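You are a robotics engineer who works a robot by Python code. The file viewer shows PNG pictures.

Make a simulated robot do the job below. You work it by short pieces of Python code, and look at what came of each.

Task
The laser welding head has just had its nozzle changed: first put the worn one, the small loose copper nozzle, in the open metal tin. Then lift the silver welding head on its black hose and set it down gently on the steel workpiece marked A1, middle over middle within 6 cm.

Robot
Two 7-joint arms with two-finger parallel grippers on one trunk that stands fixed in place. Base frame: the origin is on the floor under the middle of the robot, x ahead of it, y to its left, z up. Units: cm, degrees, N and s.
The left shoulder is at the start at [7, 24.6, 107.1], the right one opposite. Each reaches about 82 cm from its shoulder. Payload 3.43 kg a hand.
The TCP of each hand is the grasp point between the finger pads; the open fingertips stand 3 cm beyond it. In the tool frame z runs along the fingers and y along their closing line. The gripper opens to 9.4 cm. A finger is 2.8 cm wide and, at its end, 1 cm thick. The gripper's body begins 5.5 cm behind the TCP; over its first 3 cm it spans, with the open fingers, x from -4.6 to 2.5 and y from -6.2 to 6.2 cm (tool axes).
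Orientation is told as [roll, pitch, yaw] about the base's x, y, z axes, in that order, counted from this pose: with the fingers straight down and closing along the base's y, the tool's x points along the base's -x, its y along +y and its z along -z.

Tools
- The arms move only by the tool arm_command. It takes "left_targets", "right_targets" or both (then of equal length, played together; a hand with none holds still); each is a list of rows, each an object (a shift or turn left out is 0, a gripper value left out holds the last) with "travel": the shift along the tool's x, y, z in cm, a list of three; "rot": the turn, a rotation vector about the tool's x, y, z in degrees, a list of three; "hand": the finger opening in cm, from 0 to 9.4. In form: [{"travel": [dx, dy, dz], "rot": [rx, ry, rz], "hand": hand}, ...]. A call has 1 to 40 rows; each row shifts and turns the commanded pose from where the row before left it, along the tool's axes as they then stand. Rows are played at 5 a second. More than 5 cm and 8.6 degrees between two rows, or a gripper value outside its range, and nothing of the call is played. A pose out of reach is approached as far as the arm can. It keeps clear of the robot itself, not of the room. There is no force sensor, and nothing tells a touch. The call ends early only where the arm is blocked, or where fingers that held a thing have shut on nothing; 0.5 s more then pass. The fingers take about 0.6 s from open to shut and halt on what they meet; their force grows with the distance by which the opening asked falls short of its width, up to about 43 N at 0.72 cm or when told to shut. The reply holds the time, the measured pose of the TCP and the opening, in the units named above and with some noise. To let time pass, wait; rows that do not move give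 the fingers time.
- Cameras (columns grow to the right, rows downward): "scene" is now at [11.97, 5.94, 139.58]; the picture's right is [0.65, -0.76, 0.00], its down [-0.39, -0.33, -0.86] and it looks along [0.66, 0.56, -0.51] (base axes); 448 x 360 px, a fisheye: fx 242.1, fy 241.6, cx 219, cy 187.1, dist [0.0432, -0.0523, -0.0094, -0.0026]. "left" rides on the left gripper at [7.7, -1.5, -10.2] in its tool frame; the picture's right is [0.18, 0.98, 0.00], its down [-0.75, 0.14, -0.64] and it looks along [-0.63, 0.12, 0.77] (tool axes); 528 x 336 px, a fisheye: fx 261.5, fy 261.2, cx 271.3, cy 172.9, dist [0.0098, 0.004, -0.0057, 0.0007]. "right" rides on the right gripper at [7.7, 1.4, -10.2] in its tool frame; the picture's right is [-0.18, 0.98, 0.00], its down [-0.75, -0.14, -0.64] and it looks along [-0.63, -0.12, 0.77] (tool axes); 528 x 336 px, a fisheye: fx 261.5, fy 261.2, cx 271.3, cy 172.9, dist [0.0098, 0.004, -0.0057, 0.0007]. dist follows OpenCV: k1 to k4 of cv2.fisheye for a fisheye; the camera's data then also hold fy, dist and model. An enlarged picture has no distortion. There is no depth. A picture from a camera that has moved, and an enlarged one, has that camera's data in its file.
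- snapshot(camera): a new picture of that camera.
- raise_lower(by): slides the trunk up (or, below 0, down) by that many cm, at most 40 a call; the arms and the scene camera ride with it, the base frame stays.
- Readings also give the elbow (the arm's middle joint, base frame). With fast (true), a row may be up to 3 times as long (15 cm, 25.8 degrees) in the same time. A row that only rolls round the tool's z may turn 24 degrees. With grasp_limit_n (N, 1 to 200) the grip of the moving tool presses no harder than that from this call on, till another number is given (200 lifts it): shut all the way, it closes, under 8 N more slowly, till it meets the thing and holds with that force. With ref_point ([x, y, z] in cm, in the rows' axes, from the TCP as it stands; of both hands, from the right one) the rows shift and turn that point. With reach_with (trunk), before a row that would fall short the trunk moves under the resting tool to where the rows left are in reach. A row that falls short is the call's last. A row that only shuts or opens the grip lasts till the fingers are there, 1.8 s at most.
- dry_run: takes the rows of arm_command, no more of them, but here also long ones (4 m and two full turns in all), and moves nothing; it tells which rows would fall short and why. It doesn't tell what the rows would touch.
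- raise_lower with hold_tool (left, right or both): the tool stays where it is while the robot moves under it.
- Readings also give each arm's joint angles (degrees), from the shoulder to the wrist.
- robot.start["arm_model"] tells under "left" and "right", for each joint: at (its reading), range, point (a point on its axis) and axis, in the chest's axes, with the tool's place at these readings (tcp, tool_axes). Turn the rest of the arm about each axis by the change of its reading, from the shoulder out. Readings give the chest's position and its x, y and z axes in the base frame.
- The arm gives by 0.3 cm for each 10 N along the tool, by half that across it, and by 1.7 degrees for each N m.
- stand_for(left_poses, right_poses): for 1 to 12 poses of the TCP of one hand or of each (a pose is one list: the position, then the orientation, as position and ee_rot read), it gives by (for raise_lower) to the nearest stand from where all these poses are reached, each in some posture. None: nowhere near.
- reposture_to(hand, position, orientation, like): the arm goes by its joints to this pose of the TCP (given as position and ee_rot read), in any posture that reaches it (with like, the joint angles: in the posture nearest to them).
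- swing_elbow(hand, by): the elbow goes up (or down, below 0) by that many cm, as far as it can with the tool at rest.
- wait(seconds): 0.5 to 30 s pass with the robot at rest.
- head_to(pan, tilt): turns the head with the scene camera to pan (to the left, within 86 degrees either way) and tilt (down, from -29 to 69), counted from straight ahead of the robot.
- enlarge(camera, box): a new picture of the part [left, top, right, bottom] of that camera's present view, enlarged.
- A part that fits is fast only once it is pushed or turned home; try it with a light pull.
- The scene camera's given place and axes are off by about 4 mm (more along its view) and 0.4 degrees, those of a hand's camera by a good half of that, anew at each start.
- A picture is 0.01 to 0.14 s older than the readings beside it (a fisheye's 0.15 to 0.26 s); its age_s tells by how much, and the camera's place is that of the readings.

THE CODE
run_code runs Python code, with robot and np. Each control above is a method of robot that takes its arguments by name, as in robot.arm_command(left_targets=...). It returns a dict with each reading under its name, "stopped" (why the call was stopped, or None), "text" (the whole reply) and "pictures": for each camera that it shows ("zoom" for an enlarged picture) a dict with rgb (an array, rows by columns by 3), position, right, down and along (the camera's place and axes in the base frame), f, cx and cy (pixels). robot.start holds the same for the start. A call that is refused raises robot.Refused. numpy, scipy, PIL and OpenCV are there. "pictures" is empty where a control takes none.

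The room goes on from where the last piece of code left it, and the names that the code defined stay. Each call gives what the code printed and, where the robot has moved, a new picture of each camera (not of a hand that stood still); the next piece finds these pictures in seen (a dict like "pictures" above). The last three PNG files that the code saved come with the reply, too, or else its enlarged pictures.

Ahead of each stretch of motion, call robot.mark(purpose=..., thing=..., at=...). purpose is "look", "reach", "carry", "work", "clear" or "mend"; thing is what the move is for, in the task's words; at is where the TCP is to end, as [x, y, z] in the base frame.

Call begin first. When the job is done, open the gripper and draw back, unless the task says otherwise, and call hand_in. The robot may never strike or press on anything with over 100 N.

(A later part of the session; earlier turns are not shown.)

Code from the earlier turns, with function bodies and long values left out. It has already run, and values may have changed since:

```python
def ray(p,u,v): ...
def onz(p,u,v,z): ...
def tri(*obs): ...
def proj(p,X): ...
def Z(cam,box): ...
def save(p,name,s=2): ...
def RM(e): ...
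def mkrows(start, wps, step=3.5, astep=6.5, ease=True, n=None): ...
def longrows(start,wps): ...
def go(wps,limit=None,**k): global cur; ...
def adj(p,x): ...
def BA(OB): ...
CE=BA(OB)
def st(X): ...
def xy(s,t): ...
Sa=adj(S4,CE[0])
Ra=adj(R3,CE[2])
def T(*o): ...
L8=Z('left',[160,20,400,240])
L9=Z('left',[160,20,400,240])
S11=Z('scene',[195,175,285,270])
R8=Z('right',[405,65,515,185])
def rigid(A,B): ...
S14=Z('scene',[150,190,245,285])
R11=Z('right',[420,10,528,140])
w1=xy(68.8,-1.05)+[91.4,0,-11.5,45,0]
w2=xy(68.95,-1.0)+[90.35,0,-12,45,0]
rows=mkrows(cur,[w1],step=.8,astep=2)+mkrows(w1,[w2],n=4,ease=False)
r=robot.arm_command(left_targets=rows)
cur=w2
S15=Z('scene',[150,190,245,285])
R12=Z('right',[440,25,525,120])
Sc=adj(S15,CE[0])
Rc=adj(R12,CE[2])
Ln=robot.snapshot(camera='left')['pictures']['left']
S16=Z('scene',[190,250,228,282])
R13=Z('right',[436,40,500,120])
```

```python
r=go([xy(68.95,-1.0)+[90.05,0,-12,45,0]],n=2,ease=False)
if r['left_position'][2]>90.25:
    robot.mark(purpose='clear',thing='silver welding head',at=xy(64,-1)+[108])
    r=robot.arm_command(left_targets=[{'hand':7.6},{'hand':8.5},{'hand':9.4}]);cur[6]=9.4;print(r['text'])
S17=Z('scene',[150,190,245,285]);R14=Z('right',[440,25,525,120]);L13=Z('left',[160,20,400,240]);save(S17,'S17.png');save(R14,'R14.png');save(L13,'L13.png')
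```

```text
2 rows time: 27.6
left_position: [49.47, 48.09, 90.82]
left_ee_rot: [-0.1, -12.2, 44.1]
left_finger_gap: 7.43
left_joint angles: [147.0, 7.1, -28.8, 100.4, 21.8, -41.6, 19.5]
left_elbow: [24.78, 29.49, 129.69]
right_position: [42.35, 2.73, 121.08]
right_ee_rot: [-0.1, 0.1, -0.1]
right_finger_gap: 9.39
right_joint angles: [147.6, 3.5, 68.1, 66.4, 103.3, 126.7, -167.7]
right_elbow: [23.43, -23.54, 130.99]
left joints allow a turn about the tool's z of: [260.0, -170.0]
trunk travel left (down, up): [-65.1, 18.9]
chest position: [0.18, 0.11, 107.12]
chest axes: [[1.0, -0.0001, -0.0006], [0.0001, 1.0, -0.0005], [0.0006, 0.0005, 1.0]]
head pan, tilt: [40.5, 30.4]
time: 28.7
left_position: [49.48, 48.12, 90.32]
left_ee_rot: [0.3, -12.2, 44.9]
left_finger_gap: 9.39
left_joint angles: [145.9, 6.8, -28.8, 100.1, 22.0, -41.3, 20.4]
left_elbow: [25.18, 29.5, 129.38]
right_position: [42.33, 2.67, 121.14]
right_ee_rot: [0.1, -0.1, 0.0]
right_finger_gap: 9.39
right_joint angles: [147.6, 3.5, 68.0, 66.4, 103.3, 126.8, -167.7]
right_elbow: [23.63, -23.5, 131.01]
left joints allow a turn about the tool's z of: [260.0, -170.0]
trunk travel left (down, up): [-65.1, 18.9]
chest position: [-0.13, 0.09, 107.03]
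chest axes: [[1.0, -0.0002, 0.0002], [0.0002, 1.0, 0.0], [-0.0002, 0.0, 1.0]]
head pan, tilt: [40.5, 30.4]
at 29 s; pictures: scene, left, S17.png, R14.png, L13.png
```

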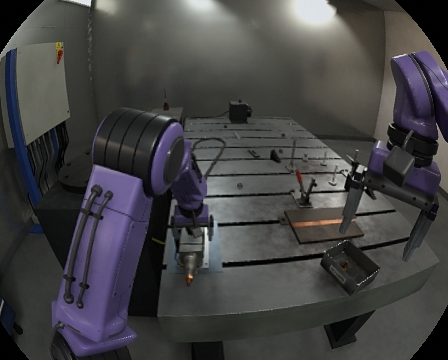

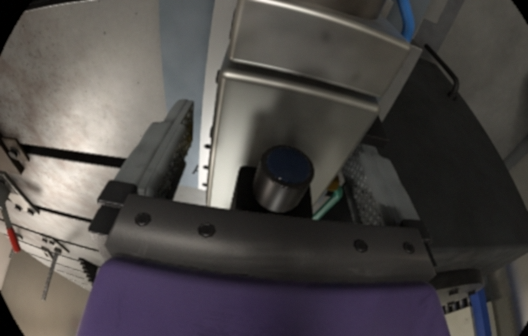

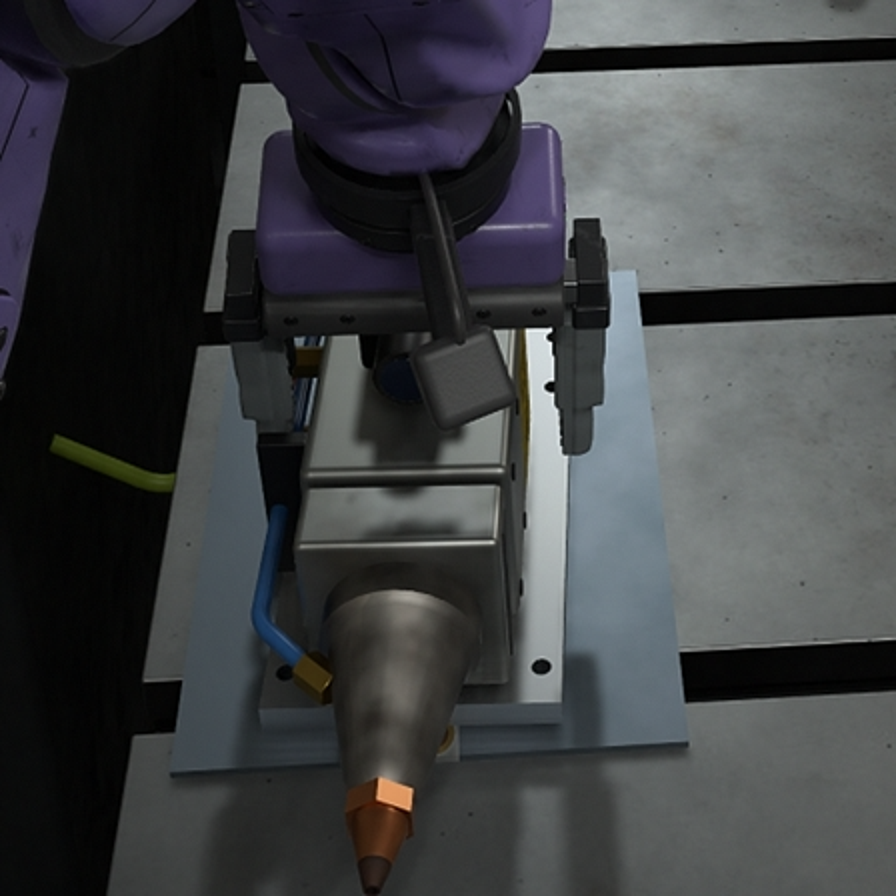

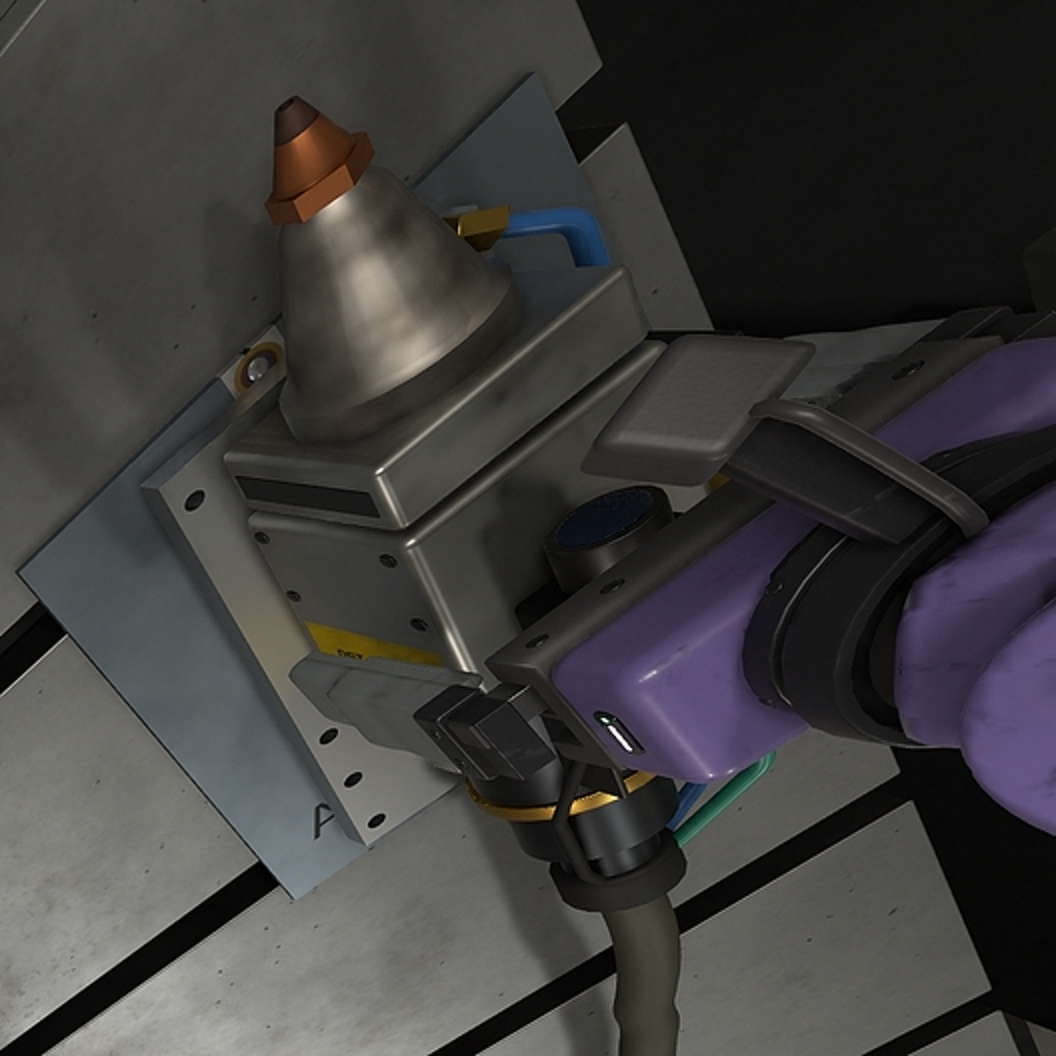

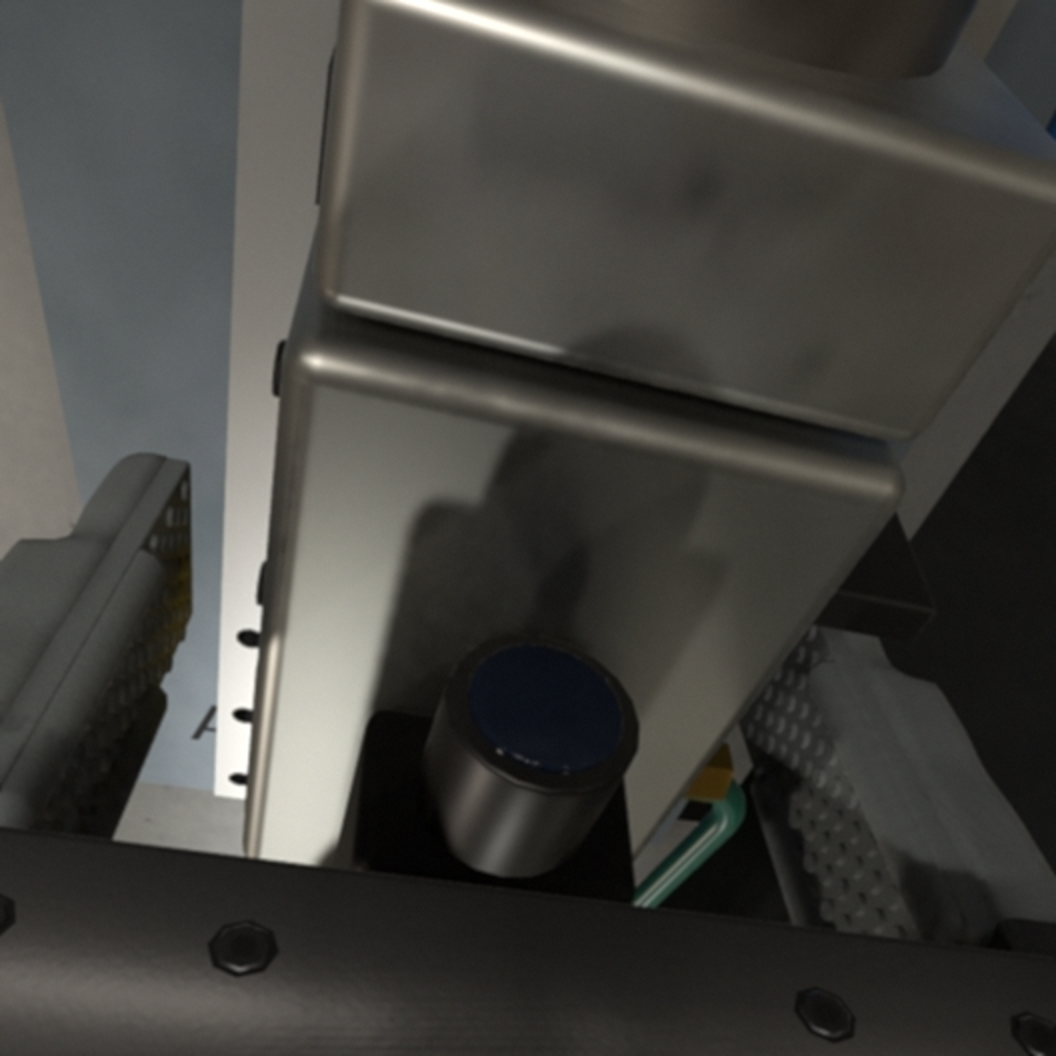

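```python
robot.mark(purpose='clear',thing='silver welding head',at=xy(65.6,-1)+[105.7])
r=go([xy(65.6,-1.0)+[105.7,0,-12,45,9.4]],step=2.5)
S18=Z('scene',[150,195,245,290]);R15=Z('right',[440,25,525,120]);R16=Z('right',[245,110,355,220]);save(S18,'S18.png');save(R15,'R15.png');save(R16,'R16.png')
```

```text
9 rows time: 30.8
left_position: [47.05, 45.71, 105.72]
left_ee_rot: [0.0, -12.1, 44.9]
left_finger_gap: 9.4
left_joint angles: [164.0, -1.5, -31.4, 99.5, 25.4, -65.6, 30.0]
left_elbow: [17.29, 25.35, 134.36]
right_position: [42.34, 2.7, 121.15]
right_ee_rot: [0.1, -0.1, 0.0]
right_finger_gap: 9.39
right_joint angles: [147.6, 3.5, 68.0, 66.3, 103.3, 126.8, -167.8]
right_elbow: [23.6, -23.51, 130.9]
left joints allow a turn about the tool's z of: [210.0, -130.0]
trunk travel left (down, up): [-65.1, 18.9]
chest position: [-0.11, 0.1, 107.03]
chest axes: [[1.0, 0.0, 0.0], [0.0, 1.0, -0.0001], [0.0, 0.0001, 1.0]]
head pan, tilt: [40.5, 30.4]
at 31 s; pictures: scene, left, S18.png, R15.png, R16.png
```

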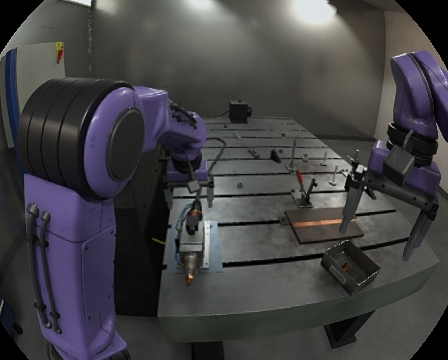

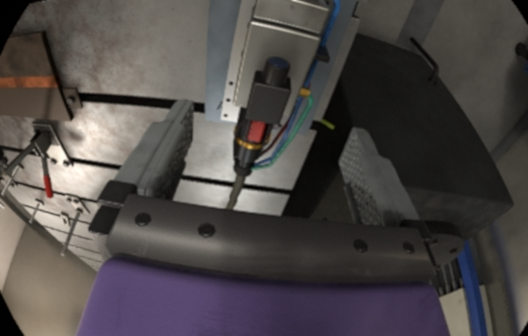

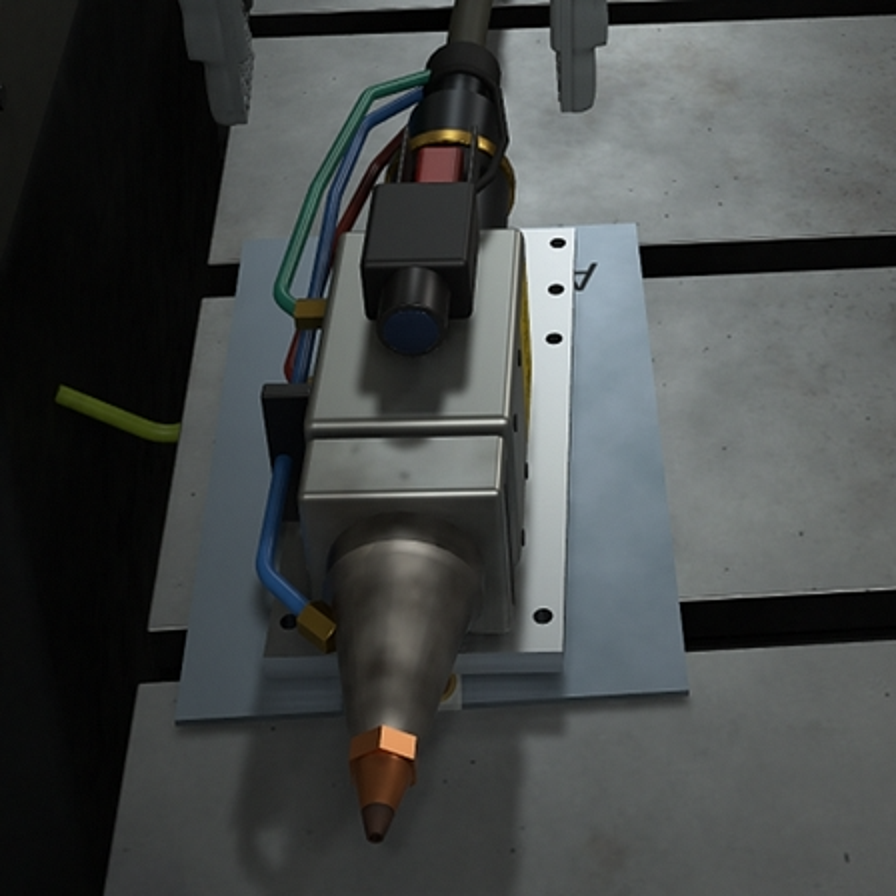

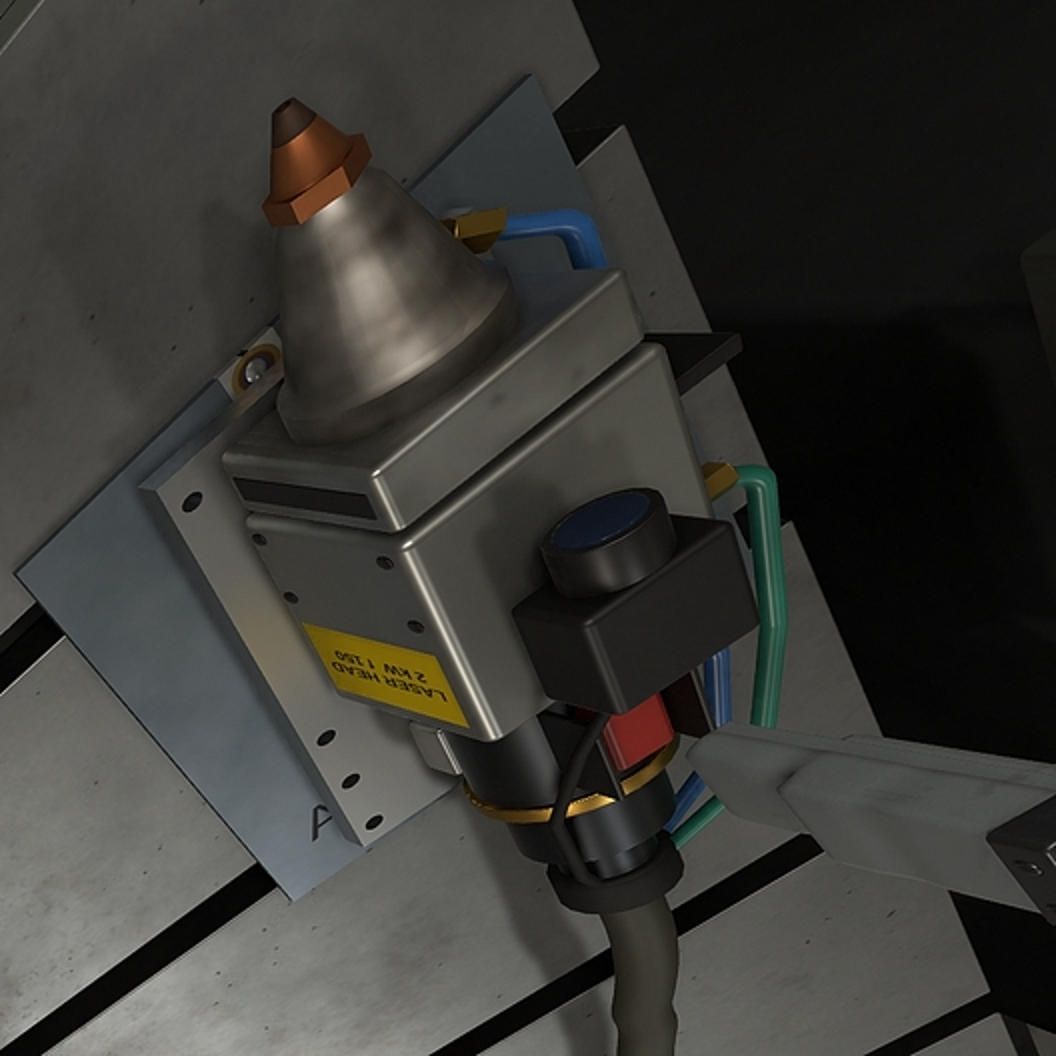

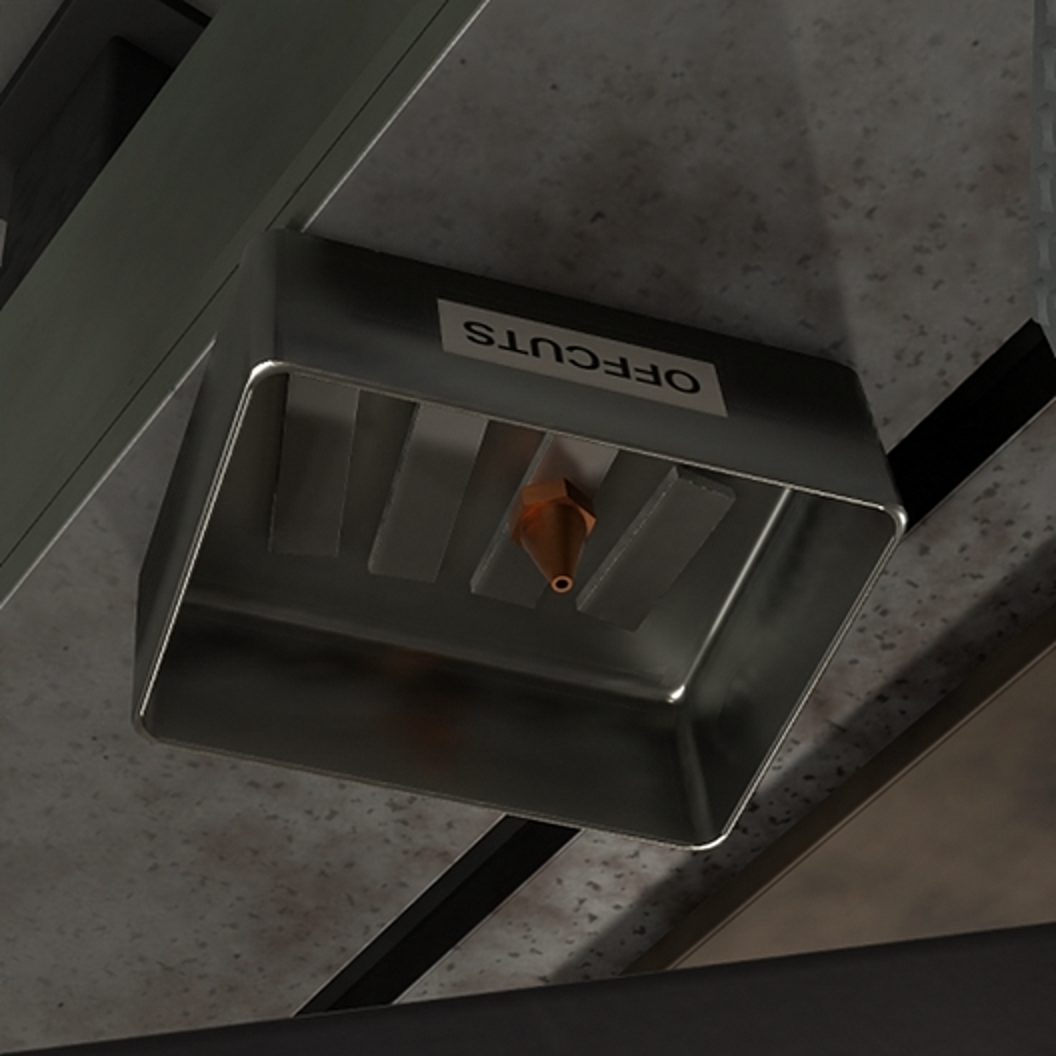

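```python
Sd=adj(S18,CE[0]);Rd=adj(R15,CE[2])
tip=T((Sd,375,836),(Rd,286,105))[0];fr=T((Sd,563,652),(Rd,155,491))[0];br=T((Sd,575,226),(Rd,366,847))[0]
nl=T((Sd,176,720),(Rd,529,74))[0];pf=T((Sd,636,223),(Rd,291,901))[0]
a=(br-fr)/np.linalg.norm(br-fr);mid=(fr+br)/2+5*np.array([-a[1],a[0],0]);pm=(nl+pf)/2
print(tip,fr,br,mid,pm,np.linalg.norm((mid-pm)[:2]),np.linalg.norm((tip+20.6*a-pm)[:2]))
```

```text
[51.06  0.3  87.01] [60.28 -5.37 83.38] [82.54 -6.8  83.56] [71.73053278 -1.09544783 83.47      ] [71.895 -1.085 82.12 ] 0.16479873999363331 0.2854068144541828
at 31 s; pictures: none, as the robot has not moved
```

Request:
hand_in()

```text
Handed in.
```

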